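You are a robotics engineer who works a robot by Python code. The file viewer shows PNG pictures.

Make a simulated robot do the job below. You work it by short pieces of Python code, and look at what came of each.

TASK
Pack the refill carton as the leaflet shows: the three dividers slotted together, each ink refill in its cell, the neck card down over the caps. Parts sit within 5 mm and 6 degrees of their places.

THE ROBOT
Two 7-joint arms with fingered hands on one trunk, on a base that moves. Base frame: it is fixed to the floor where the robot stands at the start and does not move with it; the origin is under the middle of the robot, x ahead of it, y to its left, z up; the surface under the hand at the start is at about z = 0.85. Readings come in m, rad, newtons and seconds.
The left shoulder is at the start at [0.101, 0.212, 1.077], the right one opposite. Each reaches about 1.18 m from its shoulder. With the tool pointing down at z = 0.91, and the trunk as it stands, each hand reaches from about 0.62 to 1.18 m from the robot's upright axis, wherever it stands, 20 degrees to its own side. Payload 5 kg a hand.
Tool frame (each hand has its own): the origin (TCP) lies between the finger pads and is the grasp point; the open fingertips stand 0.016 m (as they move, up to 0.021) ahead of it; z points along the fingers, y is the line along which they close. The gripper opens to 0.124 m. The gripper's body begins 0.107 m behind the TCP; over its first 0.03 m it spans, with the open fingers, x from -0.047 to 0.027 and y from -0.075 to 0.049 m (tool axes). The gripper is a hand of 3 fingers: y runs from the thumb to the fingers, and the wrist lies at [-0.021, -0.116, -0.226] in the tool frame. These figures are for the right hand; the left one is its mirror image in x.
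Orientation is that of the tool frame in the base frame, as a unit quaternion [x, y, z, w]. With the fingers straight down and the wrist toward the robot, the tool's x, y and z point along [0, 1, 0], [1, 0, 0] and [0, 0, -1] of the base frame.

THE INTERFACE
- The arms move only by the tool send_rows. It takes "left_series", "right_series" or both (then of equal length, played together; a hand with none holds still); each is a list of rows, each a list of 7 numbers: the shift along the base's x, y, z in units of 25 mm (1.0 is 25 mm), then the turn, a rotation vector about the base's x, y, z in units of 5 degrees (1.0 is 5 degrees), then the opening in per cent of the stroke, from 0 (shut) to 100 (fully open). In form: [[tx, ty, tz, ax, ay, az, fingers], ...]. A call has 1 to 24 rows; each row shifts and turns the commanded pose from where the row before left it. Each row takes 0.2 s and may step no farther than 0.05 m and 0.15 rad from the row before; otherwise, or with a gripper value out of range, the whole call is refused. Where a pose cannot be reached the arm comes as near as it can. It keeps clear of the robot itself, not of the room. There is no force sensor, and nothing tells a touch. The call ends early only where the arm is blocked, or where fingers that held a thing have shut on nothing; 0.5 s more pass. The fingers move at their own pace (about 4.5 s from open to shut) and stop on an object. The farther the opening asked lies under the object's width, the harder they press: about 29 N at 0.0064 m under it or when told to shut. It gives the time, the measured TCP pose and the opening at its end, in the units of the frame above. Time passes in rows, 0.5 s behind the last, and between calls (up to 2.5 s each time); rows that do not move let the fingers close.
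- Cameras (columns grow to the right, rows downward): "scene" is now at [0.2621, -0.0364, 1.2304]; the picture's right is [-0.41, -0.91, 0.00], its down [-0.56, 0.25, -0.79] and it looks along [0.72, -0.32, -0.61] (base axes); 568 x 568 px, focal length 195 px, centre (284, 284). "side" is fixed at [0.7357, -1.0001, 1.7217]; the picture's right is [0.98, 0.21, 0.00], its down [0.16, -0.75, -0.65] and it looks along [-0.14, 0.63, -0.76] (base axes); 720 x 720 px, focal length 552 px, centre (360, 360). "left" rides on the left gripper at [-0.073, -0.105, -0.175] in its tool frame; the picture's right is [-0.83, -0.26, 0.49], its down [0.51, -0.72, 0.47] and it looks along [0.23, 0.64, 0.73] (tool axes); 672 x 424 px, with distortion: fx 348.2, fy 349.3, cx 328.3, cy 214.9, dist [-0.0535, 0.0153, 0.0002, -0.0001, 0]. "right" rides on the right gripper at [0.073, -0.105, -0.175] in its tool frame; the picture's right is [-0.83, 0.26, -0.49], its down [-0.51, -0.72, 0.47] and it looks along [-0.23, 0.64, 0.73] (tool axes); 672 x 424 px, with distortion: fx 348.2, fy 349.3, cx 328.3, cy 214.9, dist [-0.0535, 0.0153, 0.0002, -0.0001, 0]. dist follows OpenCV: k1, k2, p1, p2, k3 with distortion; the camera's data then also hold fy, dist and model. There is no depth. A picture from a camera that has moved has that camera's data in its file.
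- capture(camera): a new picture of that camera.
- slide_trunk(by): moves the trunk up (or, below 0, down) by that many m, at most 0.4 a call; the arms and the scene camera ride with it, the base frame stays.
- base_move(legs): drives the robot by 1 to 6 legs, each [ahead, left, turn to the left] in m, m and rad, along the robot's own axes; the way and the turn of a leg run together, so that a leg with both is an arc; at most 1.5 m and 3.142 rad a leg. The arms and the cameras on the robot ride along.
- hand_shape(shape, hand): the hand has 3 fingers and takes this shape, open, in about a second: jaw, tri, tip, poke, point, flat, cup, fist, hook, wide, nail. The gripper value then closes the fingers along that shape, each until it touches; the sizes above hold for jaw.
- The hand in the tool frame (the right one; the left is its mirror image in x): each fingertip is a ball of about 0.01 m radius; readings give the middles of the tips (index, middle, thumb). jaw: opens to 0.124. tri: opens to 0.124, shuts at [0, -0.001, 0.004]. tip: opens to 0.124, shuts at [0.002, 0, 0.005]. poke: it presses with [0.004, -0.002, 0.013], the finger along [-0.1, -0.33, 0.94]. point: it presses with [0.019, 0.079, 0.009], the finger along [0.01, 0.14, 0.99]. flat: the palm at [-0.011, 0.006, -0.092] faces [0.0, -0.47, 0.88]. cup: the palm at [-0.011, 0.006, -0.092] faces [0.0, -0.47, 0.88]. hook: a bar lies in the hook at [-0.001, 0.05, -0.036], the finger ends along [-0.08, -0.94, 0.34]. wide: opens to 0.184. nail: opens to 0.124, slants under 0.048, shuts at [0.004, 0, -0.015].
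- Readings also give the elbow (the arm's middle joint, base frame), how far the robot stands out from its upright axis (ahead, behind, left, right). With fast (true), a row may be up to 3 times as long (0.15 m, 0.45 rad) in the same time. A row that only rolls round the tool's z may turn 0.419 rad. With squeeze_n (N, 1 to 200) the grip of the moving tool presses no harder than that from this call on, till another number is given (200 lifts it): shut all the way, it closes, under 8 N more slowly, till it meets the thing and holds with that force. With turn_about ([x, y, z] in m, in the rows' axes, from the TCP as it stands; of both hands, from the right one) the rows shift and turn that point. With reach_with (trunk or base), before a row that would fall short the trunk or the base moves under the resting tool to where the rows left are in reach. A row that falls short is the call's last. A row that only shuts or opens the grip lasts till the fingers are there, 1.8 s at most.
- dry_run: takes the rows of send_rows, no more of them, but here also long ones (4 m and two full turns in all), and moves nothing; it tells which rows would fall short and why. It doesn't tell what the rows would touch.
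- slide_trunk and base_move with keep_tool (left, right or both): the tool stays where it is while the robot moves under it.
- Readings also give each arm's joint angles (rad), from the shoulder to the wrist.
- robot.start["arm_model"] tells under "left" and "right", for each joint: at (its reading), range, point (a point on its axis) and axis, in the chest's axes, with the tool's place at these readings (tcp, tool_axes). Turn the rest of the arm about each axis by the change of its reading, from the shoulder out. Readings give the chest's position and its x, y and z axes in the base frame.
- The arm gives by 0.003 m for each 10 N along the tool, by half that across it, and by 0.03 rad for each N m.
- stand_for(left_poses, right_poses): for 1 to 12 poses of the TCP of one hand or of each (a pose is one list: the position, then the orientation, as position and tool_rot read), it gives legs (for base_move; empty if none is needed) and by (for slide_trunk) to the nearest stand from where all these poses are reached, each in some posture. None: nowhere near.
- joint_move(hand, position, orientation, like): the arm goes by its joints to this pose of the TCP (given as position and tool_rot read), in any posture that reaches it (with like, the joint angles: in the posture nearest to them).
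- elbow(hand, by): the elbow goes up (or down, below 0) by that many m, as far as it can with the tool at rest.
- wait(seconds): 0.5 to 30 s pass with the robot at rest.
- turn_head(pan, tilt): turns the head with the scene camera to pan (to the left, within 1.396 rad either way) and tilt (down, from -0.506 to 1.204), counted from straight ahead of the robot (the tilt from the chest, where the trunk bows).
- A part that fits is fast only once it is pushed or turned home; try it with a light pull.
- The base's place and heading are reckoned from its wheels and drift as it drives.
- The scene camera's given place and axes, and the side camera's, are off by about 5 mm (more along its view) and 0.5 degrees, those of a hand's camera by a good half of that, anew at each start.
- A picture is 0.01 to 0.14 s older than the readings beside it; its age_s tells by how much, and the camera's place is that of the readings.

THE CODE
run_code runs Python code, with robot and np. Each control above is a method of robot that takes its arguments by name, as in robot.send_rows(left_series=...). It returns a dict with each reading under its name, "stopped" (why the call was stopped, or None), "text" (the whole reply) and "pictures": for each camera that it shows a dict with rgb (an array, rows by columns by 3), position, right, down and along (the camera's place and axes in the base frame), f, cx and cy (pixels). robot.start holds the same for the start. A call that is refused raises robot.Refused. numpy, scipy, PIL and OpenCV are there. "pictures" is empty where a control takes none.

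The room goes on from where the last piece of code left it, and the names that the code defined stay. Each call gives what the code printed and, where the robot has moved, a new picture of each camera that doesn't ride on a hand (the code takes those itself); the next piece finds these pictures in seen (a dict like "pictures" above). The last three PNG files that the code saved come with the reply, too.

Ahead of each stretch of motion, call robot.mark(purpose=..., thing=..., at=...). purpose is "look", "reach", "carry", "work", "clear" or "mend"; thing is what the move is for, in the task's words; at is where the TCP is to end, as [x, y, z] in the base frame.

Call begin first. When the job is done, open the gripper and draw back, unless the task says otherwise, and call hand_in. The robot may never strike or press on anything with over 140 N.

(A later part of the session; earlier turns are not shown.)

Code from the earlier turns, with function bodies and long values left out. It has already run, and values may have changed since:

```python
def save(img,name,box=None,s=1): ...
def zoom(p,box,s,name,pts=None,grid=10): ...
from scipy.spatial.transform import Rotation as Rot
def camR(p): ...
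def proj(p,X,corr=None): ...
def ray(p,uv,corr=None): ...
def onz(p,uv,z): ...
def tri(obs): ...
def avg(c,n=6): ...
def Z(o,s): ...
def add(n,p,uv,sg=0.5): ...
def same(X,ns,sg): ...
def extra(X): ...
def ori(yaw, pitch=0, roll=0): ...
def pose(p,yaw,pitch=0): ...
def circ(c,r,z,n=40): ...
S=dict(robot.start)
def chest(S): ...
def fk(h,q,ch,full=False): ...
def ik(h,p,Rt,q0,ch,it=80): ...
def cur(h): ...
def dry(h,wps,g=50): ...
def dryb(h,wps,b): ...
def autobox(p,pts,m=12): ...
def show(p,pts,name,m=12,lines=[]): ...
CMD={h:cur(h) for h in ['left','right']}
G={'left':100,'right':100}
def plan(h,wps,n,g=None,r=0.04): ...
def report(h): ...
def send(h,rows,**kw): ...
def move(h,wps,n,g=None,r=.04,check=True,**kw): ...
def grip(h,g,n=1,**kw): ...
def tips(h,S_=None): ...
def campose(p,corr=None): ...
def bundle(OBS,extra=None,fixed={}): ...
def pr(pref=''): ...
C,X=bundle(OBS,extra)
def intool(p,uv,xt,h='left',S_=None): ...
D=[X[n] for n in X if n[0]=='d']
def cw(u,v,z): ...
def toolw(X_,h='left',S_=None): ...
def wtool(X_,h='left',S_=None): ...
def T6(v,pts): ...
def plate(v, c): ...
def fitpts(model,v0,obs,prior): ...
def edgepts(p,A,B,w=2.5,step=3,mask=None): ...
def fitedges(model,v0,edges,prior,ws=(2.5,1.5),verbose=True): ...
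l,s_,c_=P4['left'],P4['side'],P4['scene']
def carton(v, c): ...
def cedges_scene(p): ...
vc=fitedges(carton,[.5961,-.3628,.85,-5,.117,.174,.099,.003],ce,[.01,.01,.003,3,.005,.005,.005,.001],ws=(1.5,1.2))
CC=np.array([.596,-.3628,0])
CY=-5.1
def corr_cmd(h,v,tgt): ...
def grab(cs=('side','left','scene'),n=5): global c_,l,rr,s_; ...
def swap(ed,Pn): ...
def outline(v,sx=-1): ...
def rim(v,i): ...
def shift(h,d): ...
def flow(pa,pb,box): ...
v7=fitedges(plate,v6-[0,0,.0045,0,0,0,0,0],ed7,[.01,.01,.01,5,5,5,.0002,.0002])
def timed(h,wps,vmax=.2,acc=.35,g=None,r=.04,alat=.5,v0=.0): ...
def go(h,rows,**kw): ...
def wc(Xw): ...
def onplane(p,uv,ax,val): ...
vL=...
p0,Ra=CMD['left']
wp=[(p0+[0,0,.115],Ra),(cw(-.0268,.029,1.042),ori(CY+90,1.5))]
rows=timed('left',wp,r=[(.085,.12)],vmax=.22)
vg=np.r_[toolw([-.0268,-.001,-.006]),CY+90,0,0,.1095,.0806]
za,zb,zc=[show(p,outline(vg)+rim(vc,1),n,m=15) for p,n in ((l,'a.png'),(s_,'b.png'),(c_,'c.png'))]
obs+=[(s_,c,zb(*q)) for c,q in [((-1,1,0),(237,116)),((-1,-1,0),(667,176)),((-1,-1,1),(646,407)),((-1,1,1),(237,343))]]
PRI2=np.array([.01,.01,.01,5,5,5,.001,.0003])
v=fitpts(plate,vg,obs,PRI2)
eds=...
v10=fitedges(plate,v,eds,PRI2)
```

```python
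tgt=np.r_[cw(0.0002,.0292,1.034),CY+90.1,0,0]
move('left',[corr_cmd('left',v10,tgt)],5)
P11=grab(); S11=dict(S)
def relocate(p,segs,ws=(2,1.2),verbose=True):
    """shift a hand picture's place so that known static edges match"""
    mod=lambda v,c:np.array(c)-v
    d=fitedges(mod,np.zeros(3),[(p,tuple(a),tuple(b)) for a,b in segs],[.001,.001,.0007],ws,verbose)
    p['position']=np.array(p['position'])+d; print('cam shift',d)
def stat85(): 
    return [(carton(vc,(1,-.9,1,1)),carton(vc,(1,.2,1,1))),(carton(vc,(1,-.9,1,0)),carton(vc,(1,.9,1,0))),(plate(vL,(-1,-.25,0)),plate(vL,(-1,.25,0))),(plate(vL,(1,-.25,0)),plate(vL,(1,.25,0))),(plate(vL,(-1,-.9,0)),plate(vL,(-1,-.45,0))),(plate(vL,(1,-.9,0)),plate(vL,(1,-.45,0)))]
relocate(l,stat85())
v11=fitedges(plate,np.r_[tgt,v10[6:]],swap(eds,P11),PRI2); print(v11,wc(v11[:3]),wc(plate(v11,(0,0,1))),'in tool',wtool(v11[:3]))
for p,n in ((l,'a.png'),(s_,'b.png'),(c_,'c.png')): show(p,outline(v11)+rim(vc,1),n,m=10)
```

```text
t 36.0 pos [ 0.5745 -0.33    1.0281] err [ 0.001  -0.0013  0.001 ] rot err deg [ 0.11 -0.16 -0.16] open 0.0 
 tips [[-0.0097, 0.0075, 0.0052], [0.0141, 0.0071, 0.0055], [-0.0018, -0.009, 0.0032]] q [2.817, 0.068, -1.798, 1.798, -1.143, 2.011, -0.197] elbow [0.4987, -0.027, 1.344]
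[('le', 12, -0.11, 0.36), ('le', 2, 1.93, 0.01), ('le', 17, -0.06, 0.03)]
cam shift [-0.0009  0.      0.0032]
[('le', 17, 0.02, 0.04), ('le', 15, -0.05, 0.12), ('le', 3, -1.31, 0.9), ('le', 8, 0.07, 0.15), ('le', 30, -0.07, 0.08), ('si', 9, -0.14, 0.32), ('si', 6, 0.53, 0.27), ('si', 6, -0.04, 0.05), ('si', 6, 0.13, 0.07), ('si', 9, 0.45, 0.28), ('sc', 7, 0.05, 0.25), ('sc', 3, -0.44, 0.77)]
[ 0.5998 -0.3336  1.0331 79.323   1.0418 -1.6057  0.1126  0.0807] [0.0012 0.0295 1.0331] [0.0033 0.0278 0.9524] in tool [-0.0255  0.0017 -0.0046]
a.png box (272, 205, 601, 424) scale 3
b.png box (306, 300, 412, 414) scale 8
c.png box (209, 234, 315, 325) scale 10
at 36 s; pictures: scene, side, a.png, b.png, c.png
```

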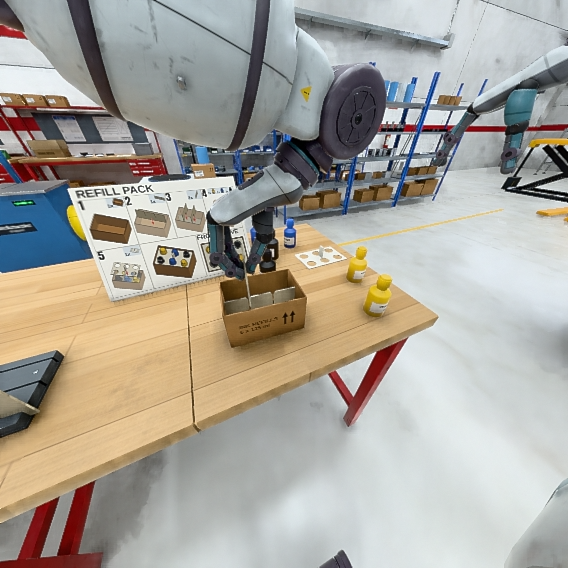

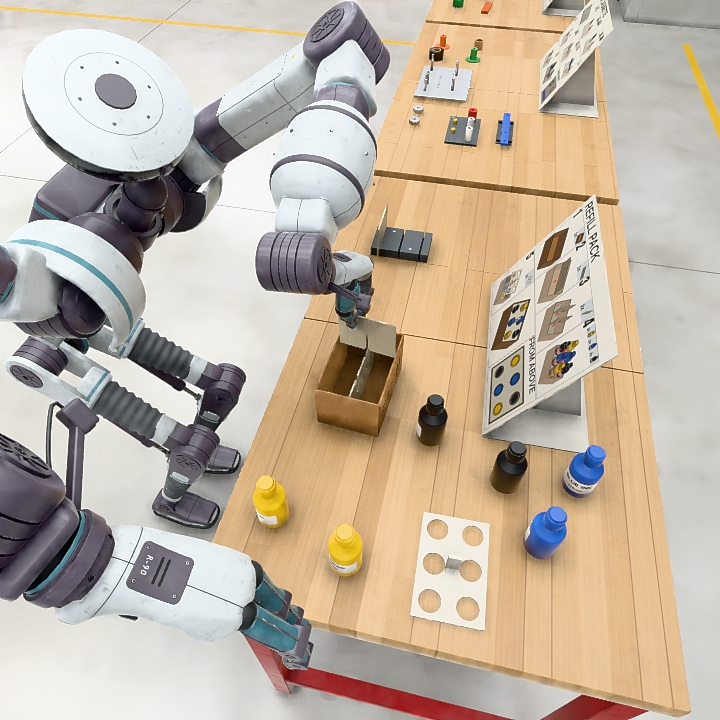

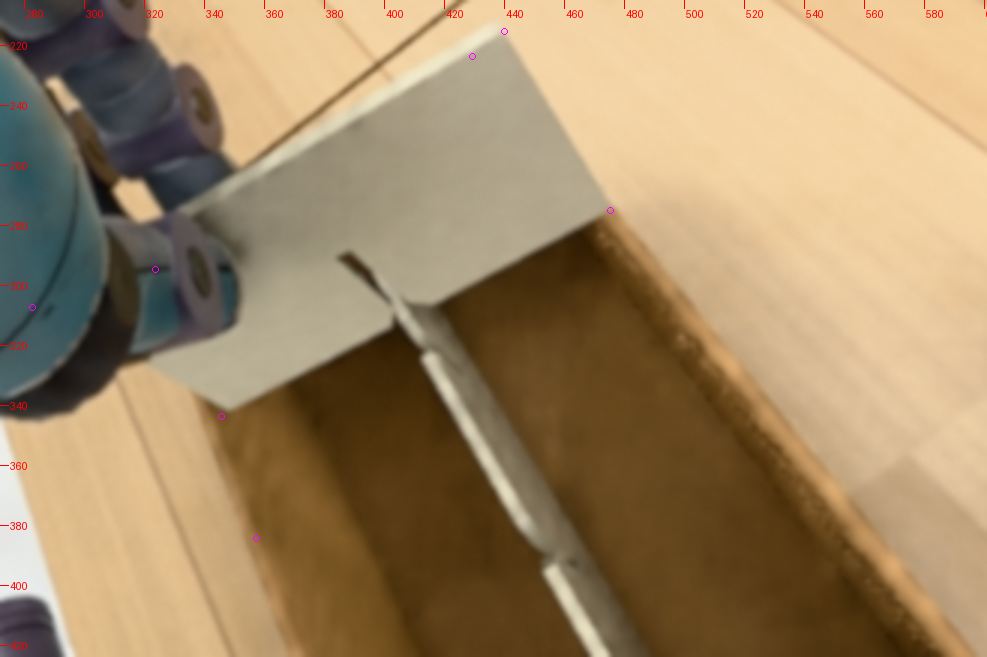

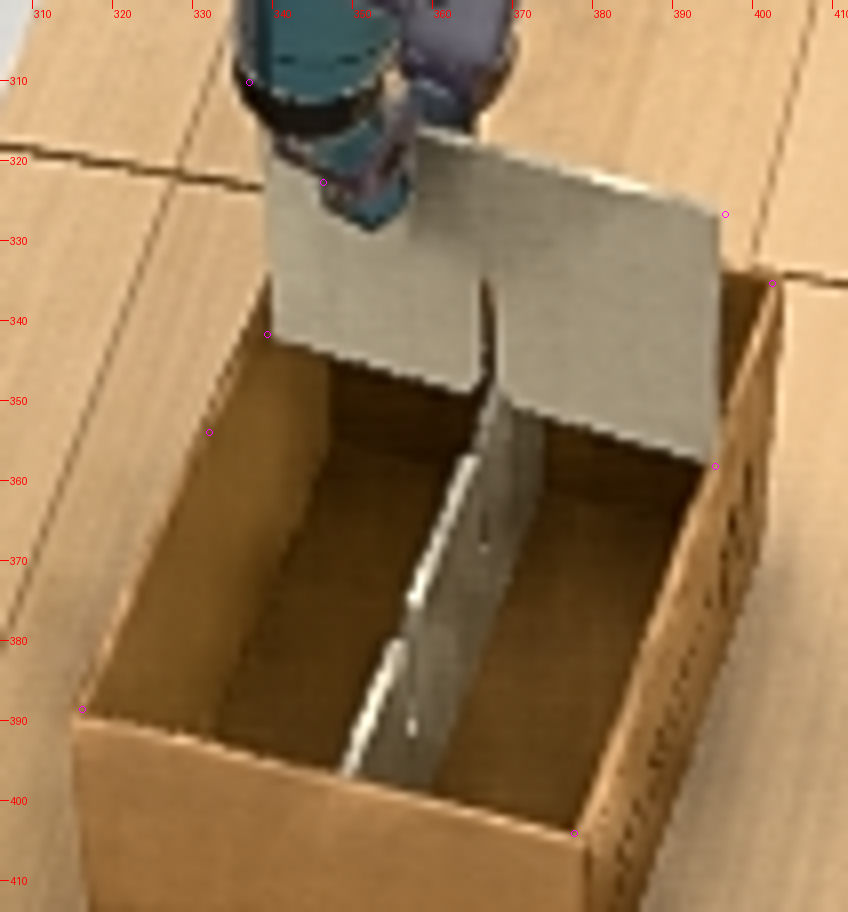

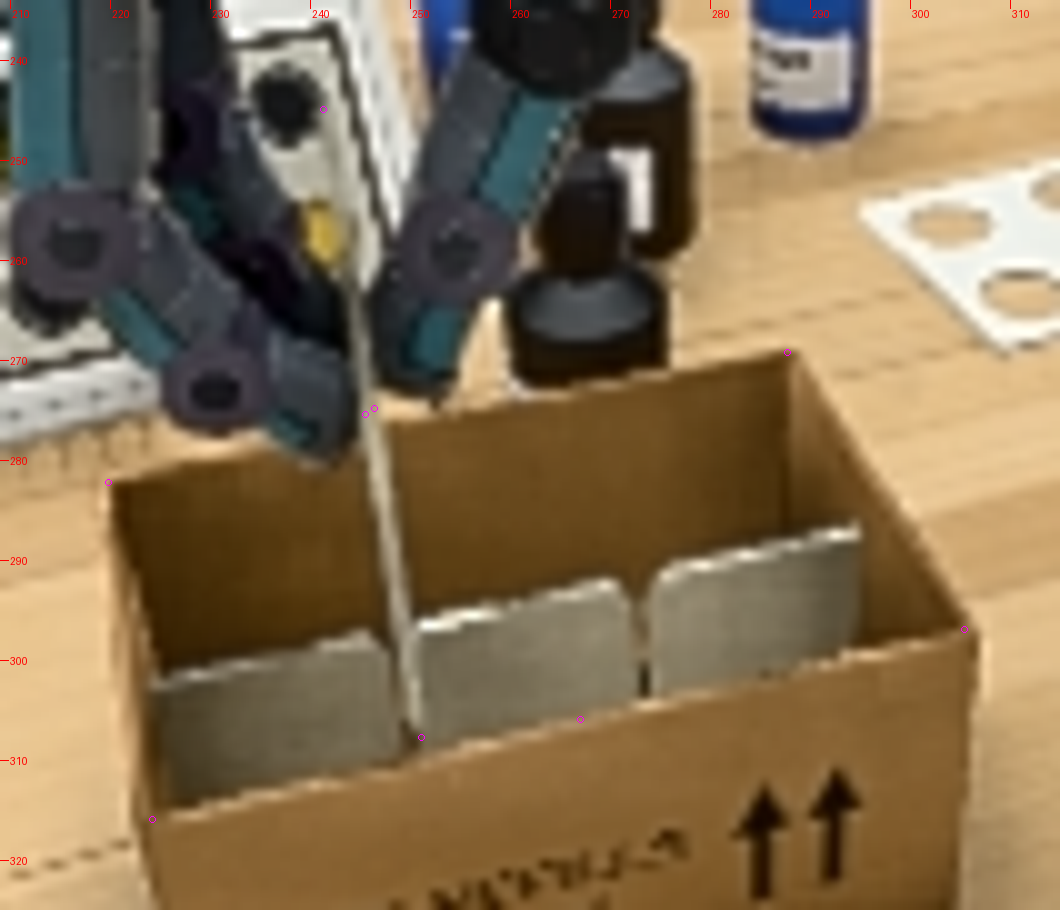

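```python
old=l
for i in range(4):
    r=robot.capture(camera='left'); q=r['pictures']['left']; print(r.get('t'),flow(old,q,(375,280,400,305)),flow(old,q,(420,205,450,235)),flow(old,q,(435,380,470,410)))
P11=grab()
za,zb=Z((272,205),3),Z((306,300),8)
obs=[(l,c,za(*q)) for c,q in [((-1,-1,0),(504,31)),((-1,-1,1),(610,210)),((-1,1,1),(231,411))]]
obs+=[(s_,c,zb(*q)) for c,q in [((-1,-1,0),(719,213)),((-1,-1,1),(716,466)),((-1,1,1),(273,336))]]
PRI2=np.array([.01,.01,.01,5,5,5,.0002,.0002])
v=fitpts(plate,np.r_[v11[:6],.1094,.0807],obs,PRI2); print(v)
eds2=eds[:6]+[(s_,(-1,1,.35),(-1,1,.95))]+eds[7:10]+[(c_,(1,1,.2),(1,1,.7)),(c_,(-1,1,.2),(-1,1,.6))]
v11=fitedges(plate,v,swap(eds2,P11),PRI2,ws=(1.5,1)); print(v11,wc(v11[:3]),wc(plate(v11,(0,0,1))),'in tool',wtool(v11[:3]))
for p,n in ((l,'a.png'),(s_,'b.png')): show(p,outline(v11)+rim(vc,1),n,m=10,lines=[rim(vc,1)[3:5],outline(vL,1)[:2]])
```

```text
None (array([0.  , 0.01]), 1.0) (array([-0.01,  0.01]), 0.999) (array([0.01, 0.  ]), 1.0)
None (array([-0.02, -0.02]), 0.999) (array([ 0.02, -0.02]), 0.999) (array([-0.01, -0.01]), 1.0)
None (array([-0.01, -0.  ]), 1.0) (array([-0.06,  0.04]), 0.999) (array([0.  , 0.01]), 1.0)
None (array([-0.01, -0.02]), 1.0) (array([ 0.01, -0.02]), 0.999) (array([-0.01, -0.01]), 1.0)
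[-0.4  0.1  0.4 -0.4 -1.1  0.3  0.5  0.9  0.2  0.4  1.1  0.8]
[ 0.6013 -0.3366  1.034  79.1244  0.2443 -2.1168  0.1093  0.0807]
[('le', 17, -0.0, 0.06), ('le', 15, 0.16, 0.07), ('le', 7, 0.07, 0.23), ('le', 20, -0.02, 0.12), ('le', 30, 0.07, 0.08), ('si', 9, -0.07, 0.23), ('si', 1, -0.78, 0.0), ('si', 6, -0.34, 0.08), ('si', 6, -0.29, 0.04), ('si', 7, -0.33, 0.08), ('sc', 5, -0.24, 0.09), ('sc', 4, 0.02, 0.09)]
[ 0.6014 -0.337   1.0344 78.7448  0.263  -2.4947  0.1091  0.0807] [0.003  0.0262 1.0344] [0.0065 0.0255 0.9538] in tool [-0.0278 -0.0012 -0.0062]
a.png box (273, 205, 600, 424) scale 3
b.png box (306, 301, 412, 414) scale 8
at 36 s; pictures: a.png, b.png
```

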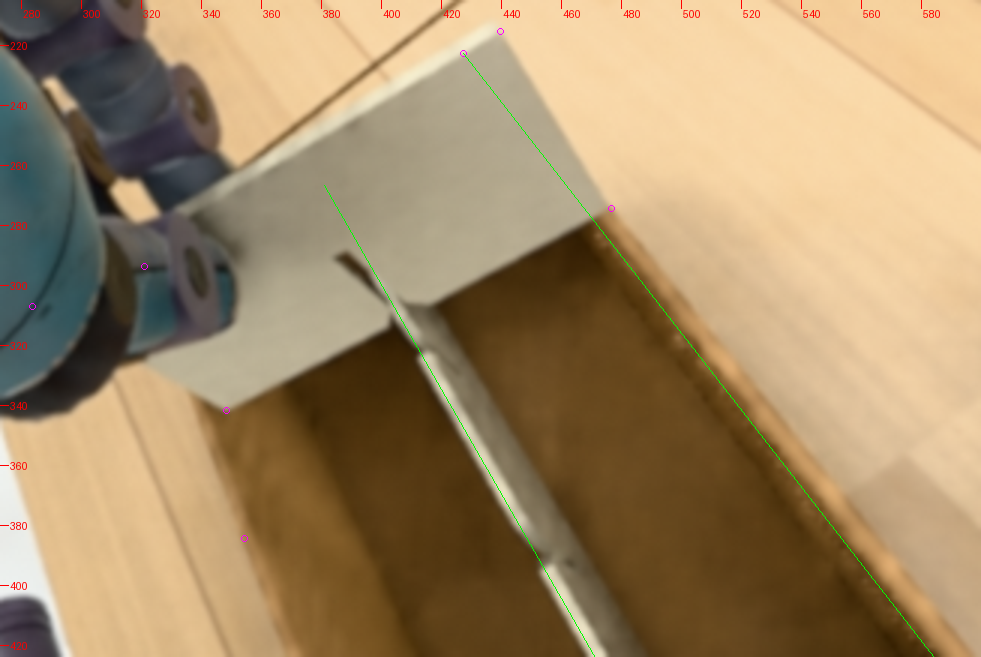

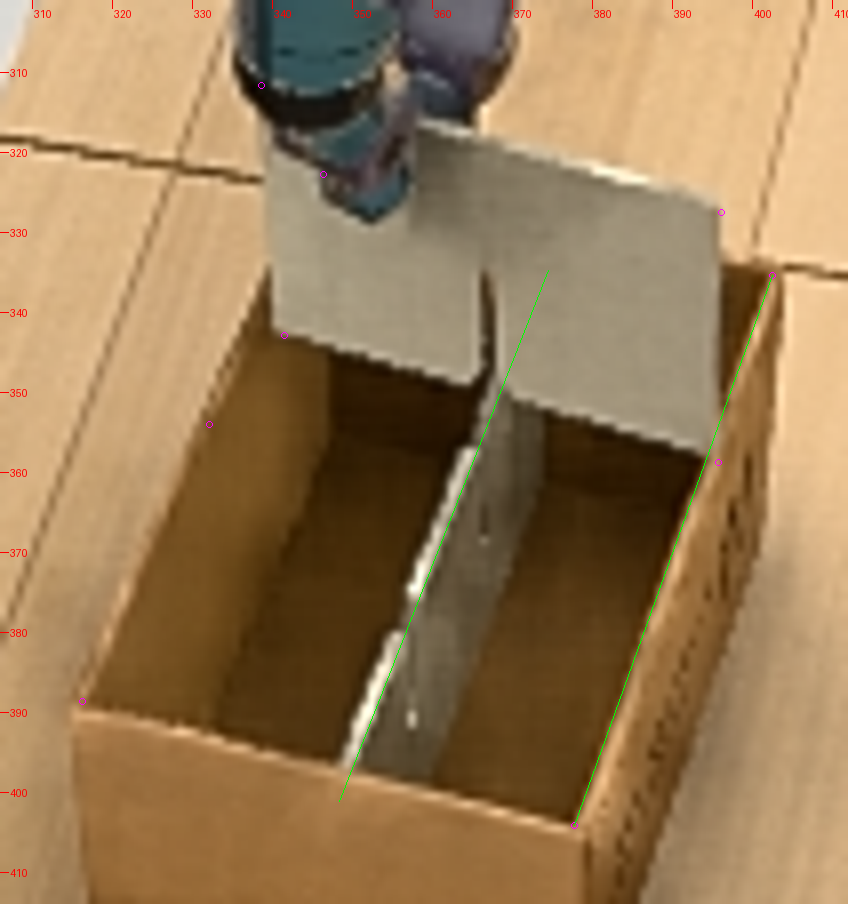

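```python
def jm(v,c):
    # c=(kind,hand,...) 
    Xw=plate(v,c[2:]) if c[0]==0 else np.array(c[2:])
    return Xw-v[8:11]*c[1]
def jfit(v0,edges,Pn,stat,ws=(2.5,1.5,1.0),pri=PRI2):
    E=[(Pn[p['name']],(0,int('dist' in p))+tuple(a),(0,int('dist' in p))+tuple(b)) for p,a,b in edges]
    E+=[(Pn['left'],(1,1)+tuple(a),(1,1)+tuple(b)) for a,b in stat]
    v=fitedges(jm,np.r_[v0[:8],0,0,0],E,np.r_[pri,.001,.001,.0007],ws)
    print('yaw/tilt/roll',v[3:6],'top',wc(v[:3]),'bottom',wc(plate(v,(0,0,1))),'cam',v[8:],'in tool',wtool(v[:3]-v[8:])); return v[:8]
def stat85(): 
    return [(carton(vc,(1,-.9,1,0)),carton(vc,(1,.2,1,0))),(plate(vL,(-1,-.25,0)),plate(vL,(-1,.25,0))),(plate(vL,(1,-.25,0)),plate(vL,(1,.25,0))),(plate(vL,(-1,-.9,0)),plate(vL,(-1,-.45,0))),(plate(vL,(1,-.9,0)),plate(vL,(1,-.45,0)))]
v11=jfit(v11,eds2,P11,stat85(),ws=(1.3,1,1))
tgt=np.r_[cw(0.0002,.0292,1.034),CY+90.1,0,0]
move('left',[corr_cmd('left',v11,tgt)],5)
P12=grab(); S12=dict(S)
print('in hand',flow(P11['left'],l,(420,212,440,235)),flow(P11['left'],l,(380,283,392,296)))
v12=jfit(np.r_[tgt,v11[6:]],eds2[:10]+eds[10:],P12,stat85(),ws=(1.6,1,1))
for p,n in ((l,'a.png'),(s_,'b.png'),(c_,'c.png')): show(p,outline(v12)+rim(vc,1),n,m=10)
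```

```text
[('le', 17, -0.08, 0.06), ('le', 15, 0.07, 0.07), ('le', 7, 0.07, 0.24), ('le', 20, 0.06, 0.13), ('le', 30, 0.0, 0.08), ('si', 9, -0.73, 0.17), ('si', 6, -0.0, 0.05), ('si', 6, 0.05, 0.07), ('si', 8, -0.11, 0.17), ('sc', 5, -0.14, 0.09), ('sc', 4, 0.17, 0.12), ('le', 51, -0.11, 0.35), ('le', 19, 0.16, 0.08), ('le', 8, -0.02, 0.04)]
yaw/tilt/roll [78.762   0.1339 -2.5109] top [0.0044 0.0262 1.035 ] bottom [0.0079 0.0257 0.9544] cam [ 0.0013  0.0005 -0.0001] in tool [-0.0279 -0.0017 -0.0069]
t 37.4 pos [ 0.5685 -0.3303  1.0282] err [-0.     -0.0018  0.0008] rot err deg [ 0.29  0.08 -0.31] open 0.0 
 tips [[-0.0031, 0.0088, 0.0047], [0.0145, 0.0064, 0.0037], [0.001, -0.0093, 0.0033]] q [2.834, 0.047, -1.834, 1.745, -1.038, 2.016, -0.155] elbow [0.495, -0.0377, 1.3504]
in hand (array([13.14, -1.99]), 0.84) None
[('le', 15, -0.05, 0.35), ('le', 18, -0.07, 0.32), ('le', 29, -0.03, 0.32), ('si', 1, -0.14, 0.0), ('si', 1, -0.46, 0.0), ('si', 6, 0.05, 0.1), ('si', 5, -0.1, 0.15), ('si', 9, 0.01, 0.23), ('sc', 6, 0.05, 0.43), ('sc', 1, -0.18, 0.0), ('le', 54, -0.12, 0.5), ('le', 20, 0.38, 0.07), ('le', 20, -0.27, 0.06), ('le', 6, 0.34, 0.03), ('le', 6, -0.36, 0.02)]
yaw/tilt/roll [88.0366 -0.6013 -0.1658] top [-0.0007  0.031   1.0346] bottom [-0.0005  0.0319  0.9539] cam [-0.0009  0.0023 -0.0035] in tool [-0.0303 -0.0002 -0.0111]
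a.png box (276, 196, 609, 424) scale 3
b.png box (306, 301, 412, 414) scale 8
c.png box (209, 236, 315, 325) scale 10
at 37 s; pictures: scene, side, a.png, b.png, c.png
```

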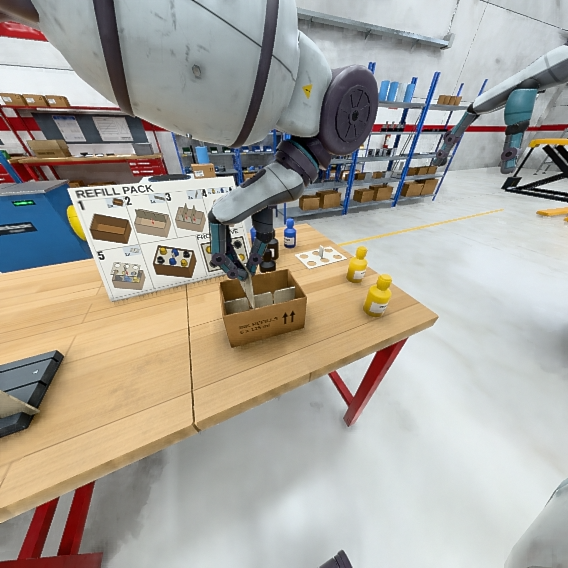

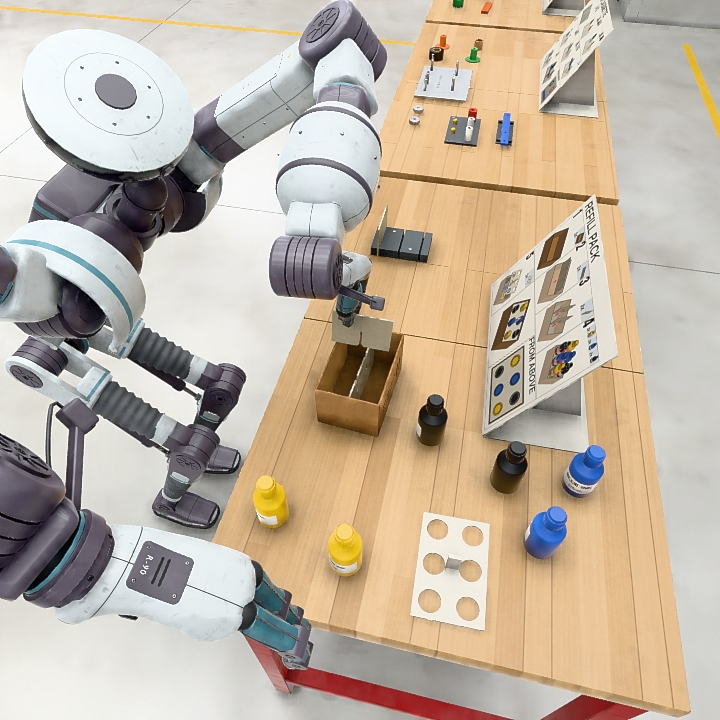

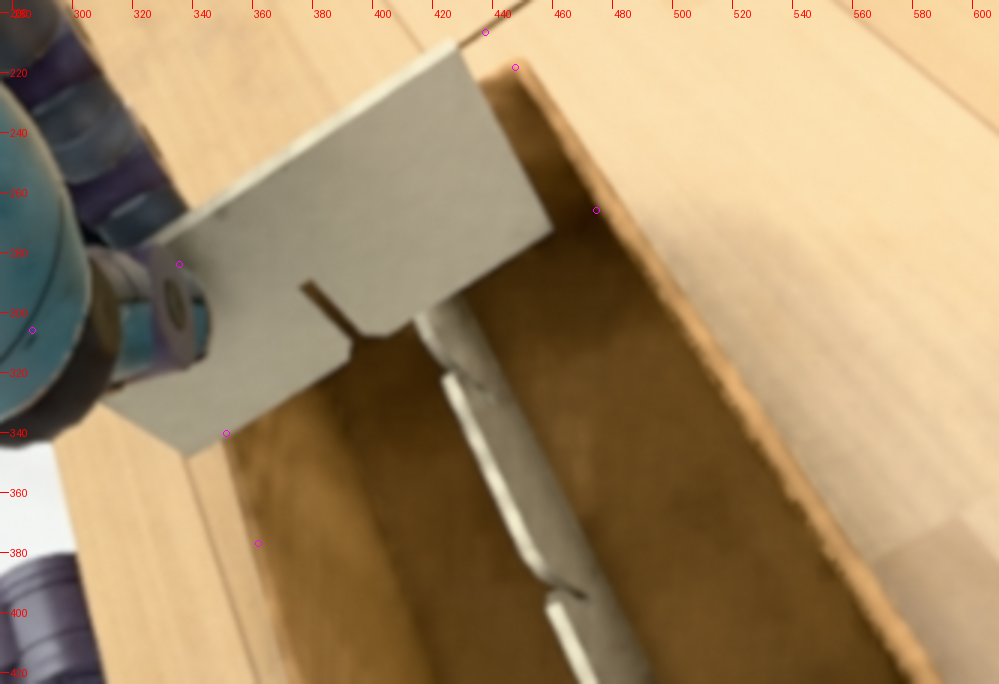

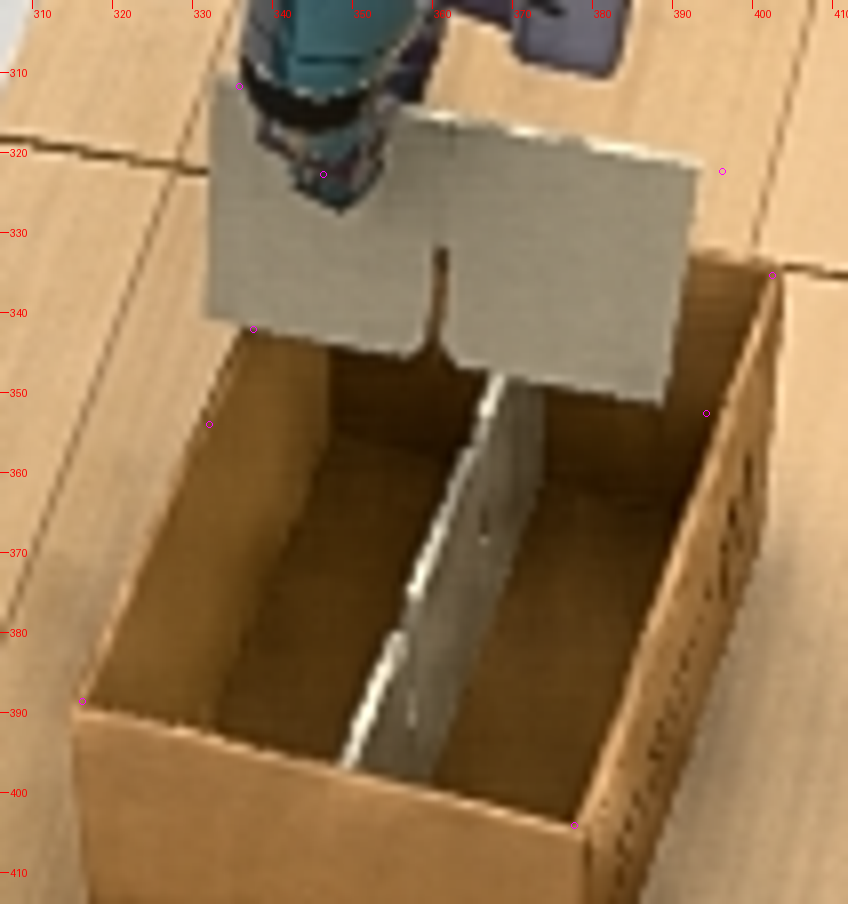

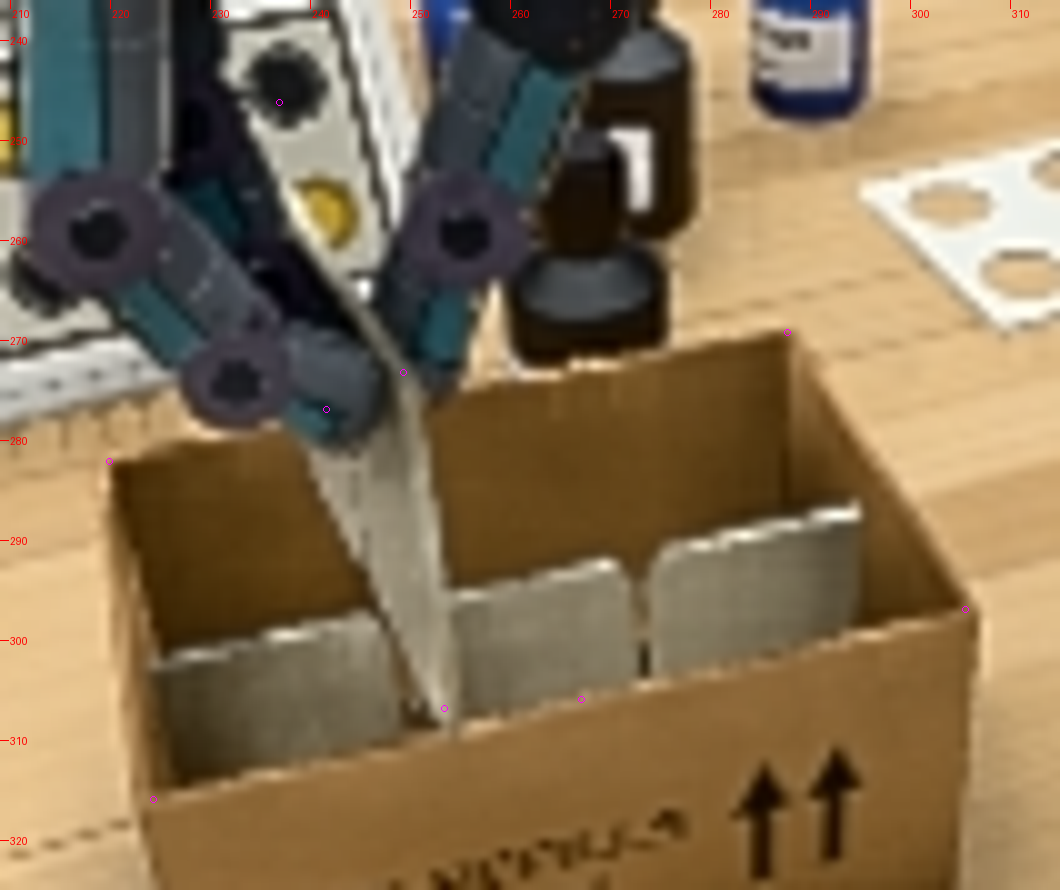

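```python
ims=[l['rgb'][190:360,270:500]]
grip('left',0,2,squeeze_n=8)
for i in range(3):
    ims.append(robot.capture(camera='left')['pictures']['left']['rgb'][190:360,270:500])
    if i<2: r=robot.wait(seconds=.5); S.update(r); print(r['t'],r['left_fingertips'],r['left_opening'])
save(np.concatenate([np.concatenate(ims[:2],1),np.concatenate(ims[2:],1)],0),'a.png',s=3)
```

```text
t 38.3 pos [ 0.5685 -0.3303  1.0279] err [-0.     -0.0018  0.0005] rot err deg [ 0.29  0.08 -0.31] open 0.0 
 tips [[-0.0078, 0.009, 0.005], [0.0145, 0.0089, 0.0049], [0.0001, -0.0106, 0.0028]] q [2.834, 0.047, -1.834, 1.745, -1.038, 2.016, -0.155] elbow [0.495, -0.0377, 1.3504]
38.8 [[-0.0078, 0.009, 0.005], [0.0145, 0.0089, 0.0049], [0.0002, -0.0102, 0.0045]] 0.0
39.3 [[-0.0078, 0.009, 0.005], [0.0145, 0.0089, 0.0049], [0.0002, -0.0102, 0.0045]] 0.0
at 39 s; pictures: scene, side, a.png
```

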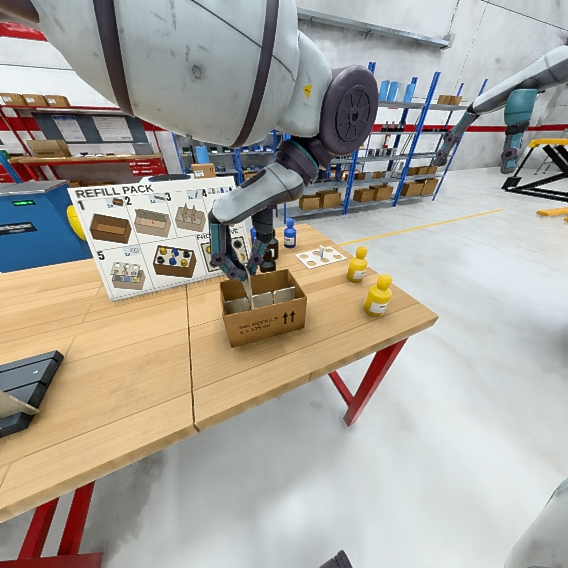

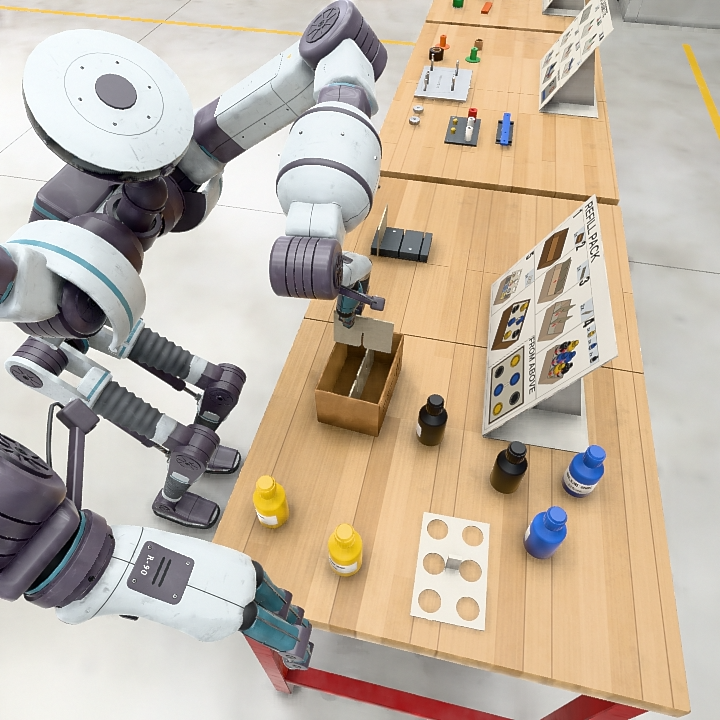

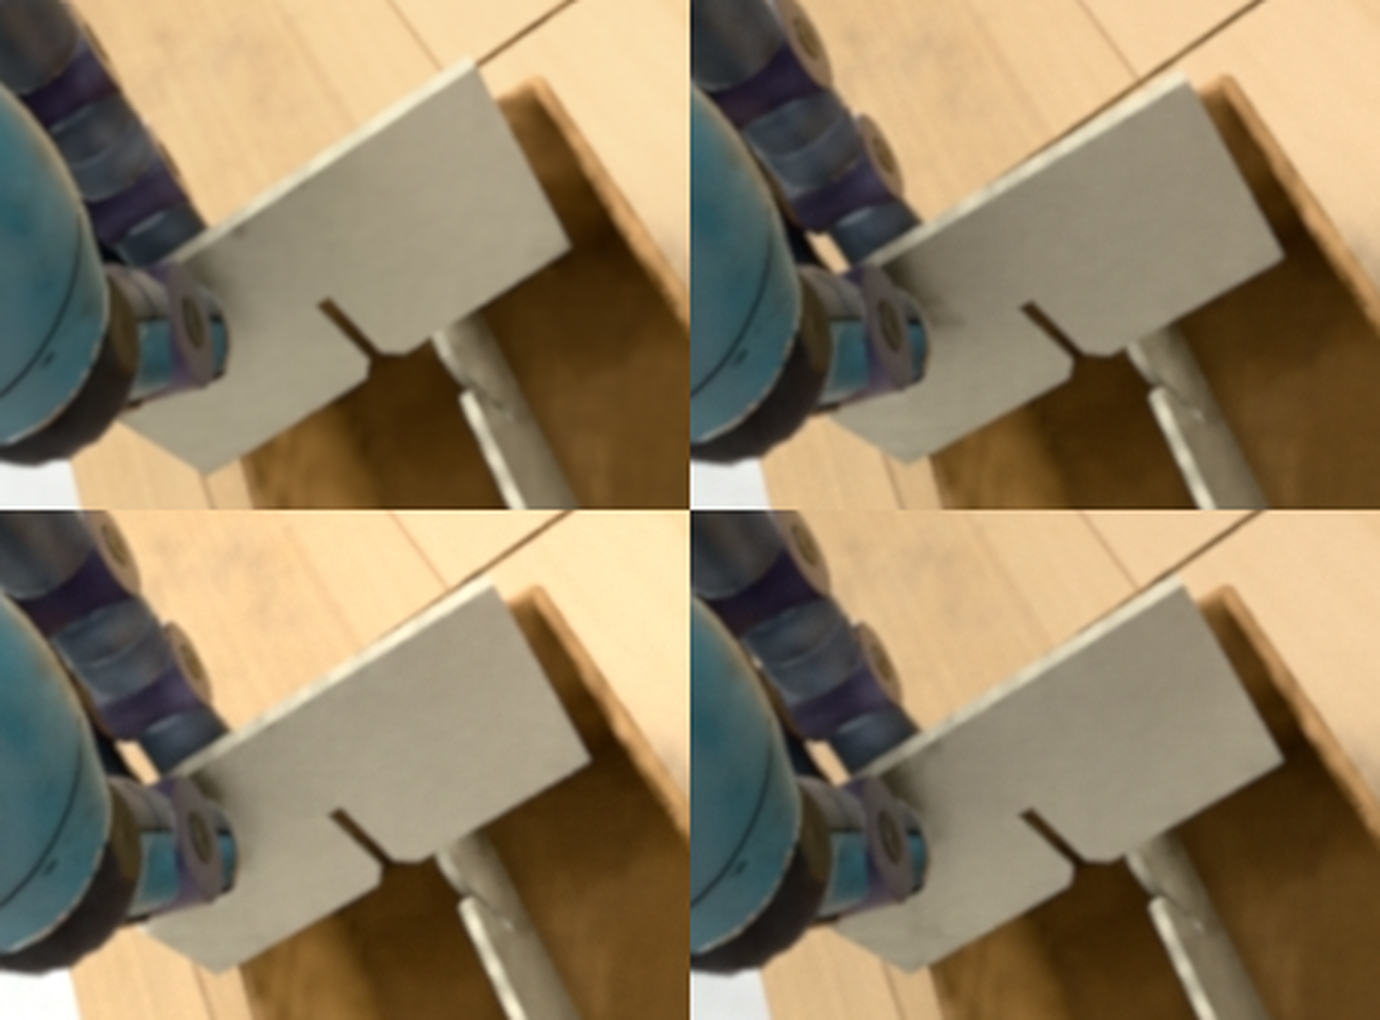

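```python
P13=grab()
z=Z((270,190),3)
obs=[(l,c,z(*q)) for c,q in [((-1,-1,0),(496,78)),((-1,-1,1),(594,252)),((-1,1,1),(219,464))]]
v=fitpts(plate,np.r_[cw(-.003,.029,1.034),87,0,1,.1092,.0807],obs,np.array([.003,.001,.001,3,2,2,.0002,.0002])); print(v)
v13=jfit(v,eds,P13,stat85(),ws=(1.3,1,1))
move('left',[corr_cmd('left',v13,tgt)],3)
P14=grab(); S14=dict(S)
v14=jfit(np.r_[tgt,v11[6:]],eds2,P14,stat85(),ws=(1.3,1,1))
for p,n in ((l,'a.png'),(s_,'b.png'),(c_,'c.png')): show(p,outline(v14)+rim(vc,1),n,m=10)
```

```text
[-0.  -0.   0.1 -0.  -0.1  0. ]
[ 0.5939 -0.3336  1.0338 87.4676 -1.388   2.0084  0.1092  0.0807]
[('le', 17, -0.02, 0.1), ('le', 15, 0.02, 0.09), ('le', 7, 0.11, 0.18), ('le', 20, -0.09, 0.15), ('le', 30, 0.03, 0.05), ('si', 8, 0.47, 0.16), ('si', 8, 0.05, 0.11), ('si', 6, 0.07, 0.11), ('si', 6, -0.1, 0.24), ('si', 7, -0.05, 0.11), ('sc', 5, 0.08, 0.06), ('sc', 5, 0.18, 0.13), ('le', 50, -0.4, 0.48), ('le', 19, 0.45, 0.05), ('le', 19, -0.21, 0.06), ('le', 6, 0.39, 0.04), ('le', 7, -0.28, 0.06)]
yaw/tilt/roll [87.8813 -0.7579  2.0781] top [-0.005   0.031   1.0318] bottom [-0.008   0.032   0.9512] cam [-0.0007  0.0019 -0.0024] in tool [-0.0257 -0.0001 -0.0074]
t 40.3 pos [ 0.5753 -0.3322  1.0302] err [ 0.0014 -0.0026  0.0015] rot err deg [ 0.11 -0.38 -0.15] open 0.0 
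 tips [[-0.0078, 0.009, 0.005], [0.0145, 0.0089, 0.0049], [0.0002, -0.0102, 0.0045]] q [2.84, 0.058, -1.824, 1.77, -1.091, 1.997, -0.175] elbow [0.4925, -0.0319, 1.3533]
[('le', 17, 0.04, 0.07), ('le', 15, 0.02, 0.09), ('le', 7, 0.09, 0.15), ('le', 16, -0.23, 0.43), ('le', 29, 0.03, 0.06), ('si', 9, 0.54, 0.18), ('si', 6, -0.24, 0.15), ('si', 6, 0.07, 0.08), ('si', 6, -0.03, 0.1), ('si', 9, -0.15, 0.31), ('sc', 4, 0.24, 0.09), ('le', 36, -0.42, 0.42), ('le', 19, 0.54, 0.05), ('le', 19, -0.22, 0.08), ('le', 6, 0.47, 0.03), ('le', 7, -0.31, 0.04)]
yaw/tilt/roll [85.4162  0.2556  0.0728] top [0.0009 0.0294 1.0351] bottom [0.0008 0.0291 0.9544] cam [-0.001   0.0017 -0.0018] in tool [-0.0255  0.0008 -0.0066]
a.png box (271, 205, 592, 424) scale 3
b.png box (306, 301, 412, 414) scale 8
c.png box (209, 235, 315, 325) scale 10
at 40 s; pictures: scene, side, a.png, b.png, c.png
```

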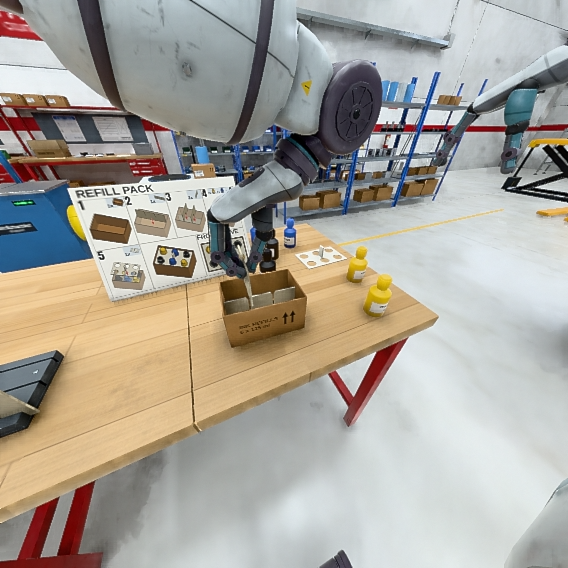

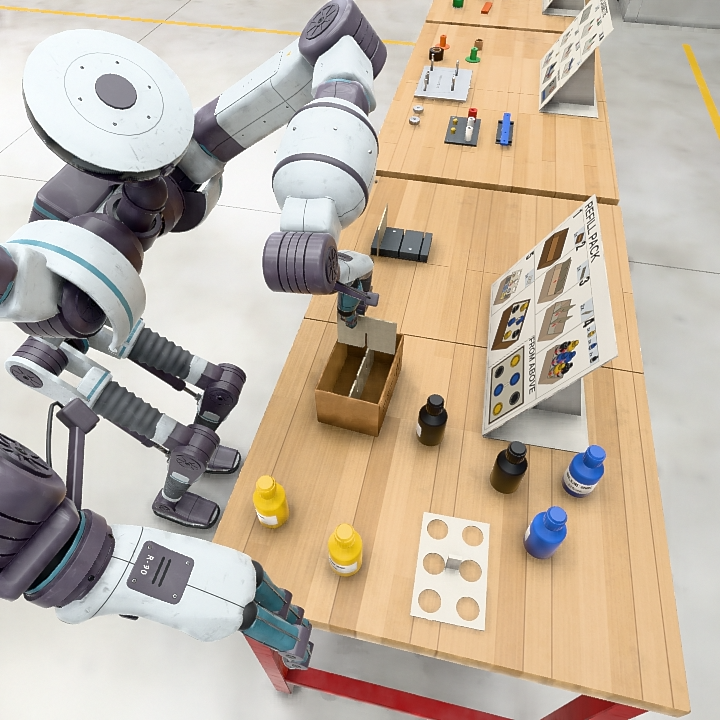

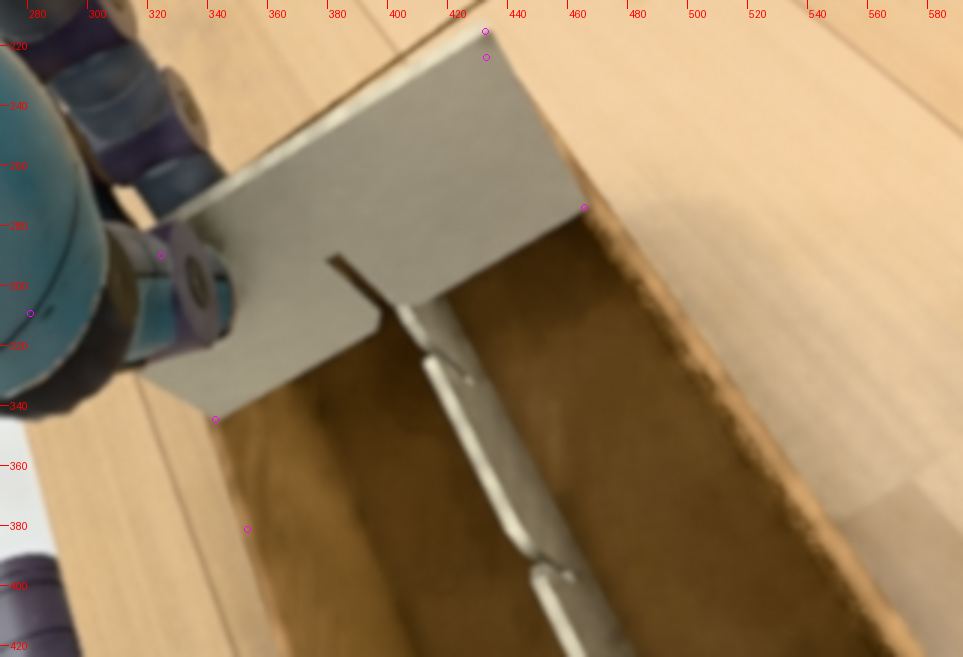

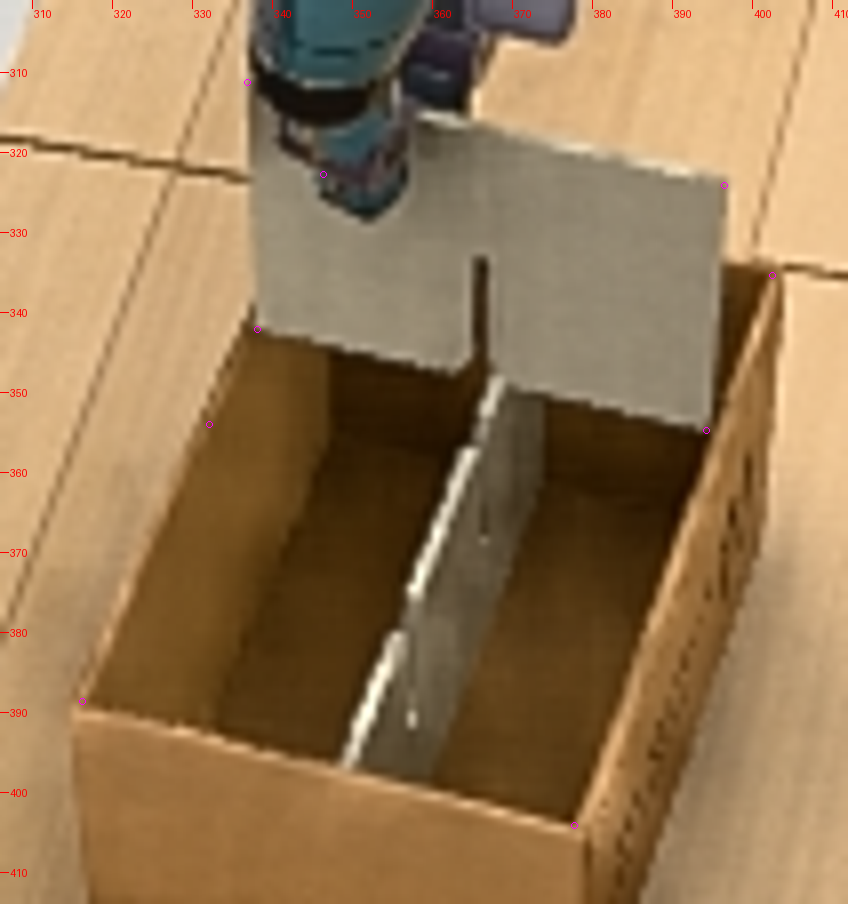

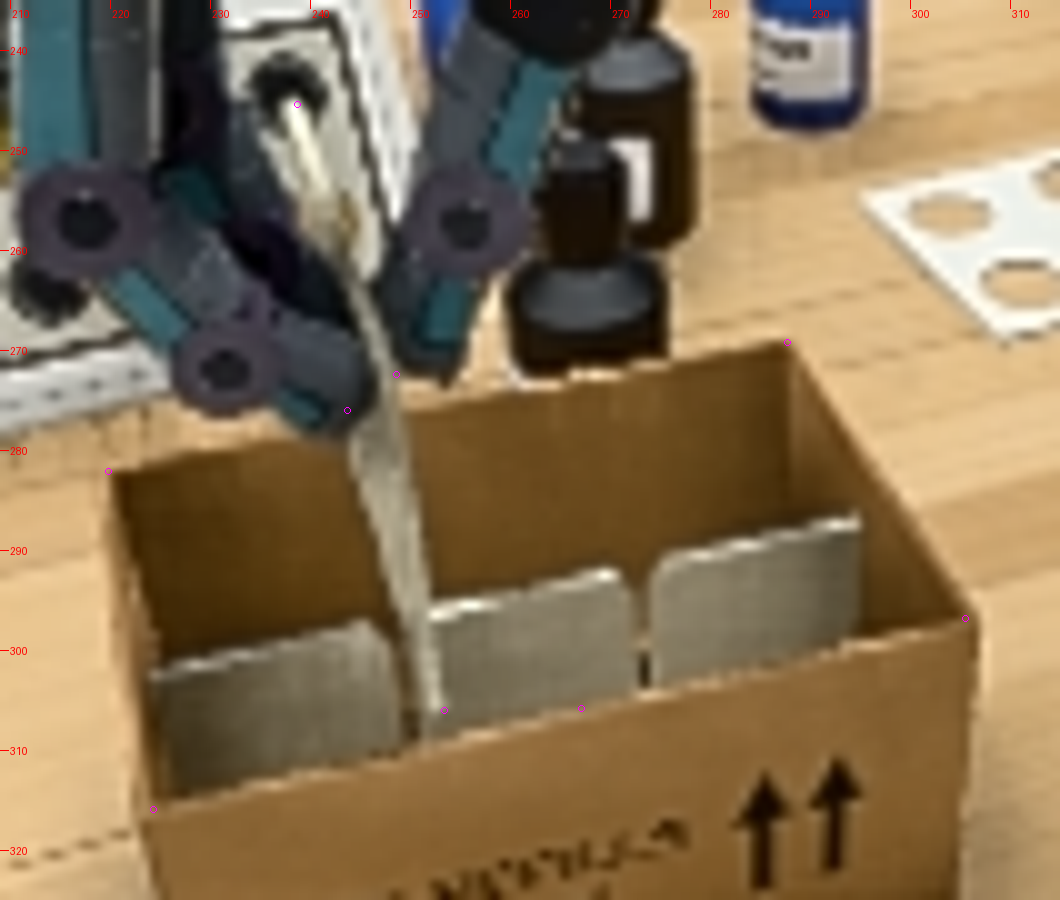

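```python
def cv_(u,v,z): return cw(u,v,z)-CC
def inhand(ref): 
    a=flow(ref,l,(376,286,390,298)); print('in hand',a); return a
p0,Ra=CMD['left']; Rn=Rot.from_euler('z',-.3,degrees=True)*Ra
move('left',[(p0+cv_(-.0007,0,-.001),Rn),(p0+cv_(-.0007,0,-.0175),Rn)],5,r=.001)
P15=grab(); a=inhand(P14['left'])
v15=jfit(np.r_[cw(.0002,.0292,1.0176),v14[3:]],eds2[:10],P15,stat85(),ws=(1.3,1,1))
show(l,outline(v15)+rim(vc,1),'c.png',m=10)
bt=wc(plate(v15,(0,0,1)))
if a and abs(a[0]).max()<1 and abs(bt[0]-.0002)<.001 and abs(bt[1]-.029)<.0015:
    move('left',[shift('left',cv_(0,0,-.052))],8)
    P15=grab(); a=inhand(P14['left'])
    v15=jfit(v15-[0,0,.052,0,0,0,0,0],eds2[:5]+eds2[9:10]+[(s_,(-1,-1,.05),(-1,-1,.3))],P15,stat85(),ws=(1.3,1,1))
for p,n in ((l,'a.png'),(s_,'b.png')): show(p,outline(v15)+rim(vc,1),n,m=10)
```

```text
t 41.5 pos [ 0.5734 -0.3319  1.0121] err [ 0.0002 -0.0024  0.0009] rot err deg [ 0.23 -0.25 -0.41] open 0.0 
 tips [[-0.0078, 0.009, 0.005], [0.0145, 0.0089, 0.0049], [0.0002, -0.0102, 0.0045]] q [2.82, 0.056, -1.833, 1.791, -1.108, 1.977, -0.159] elbow [0.501, -0.0345, 1.3434]
in hand (array([ 0.18, -0.27]), 0.996)
[('le', 17, -0.0, 0.06), ('le', 15, 0.01, 0.12), ('le', 6, 0.07, 0.12), ('le', 13, -0.03, 0.33), ('le', 29, -0.01, 0.08), ('si', 9, 0.24, 0.34), ('si', 5, -0.32, 0.13), ('si', 6, 0.02, 0.06), ('si', 6, -0.05, 0.07), ('si', 8, 0.03, 0.31), ('le', 20, -0.22, 0.41), ('le', 19, 0.32, 0.05), ('le', 19, -0.35, 0.06), ('le', 9, 0.44, 0.03), ('le', 9, -0.28, 0.05)]
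yaw/tilt/roll [84.9879  0.3632  0.0971] top [-0.0007  0.03    1.0166] bottom [-0.0009  0.0295  0.9358] cam [-0.0011  0.0017 -0.0006] in tool [-0.0258  0.0014 -0.0049]
c.png box (270, 201, 597, 424) scale 3
a.png box (270, 201, 597, 424) scale 3
b.png box (306, 308, 412, 414) scale 9
at 42 s; pictures: scene, side, c.png, a.png, b.png
```

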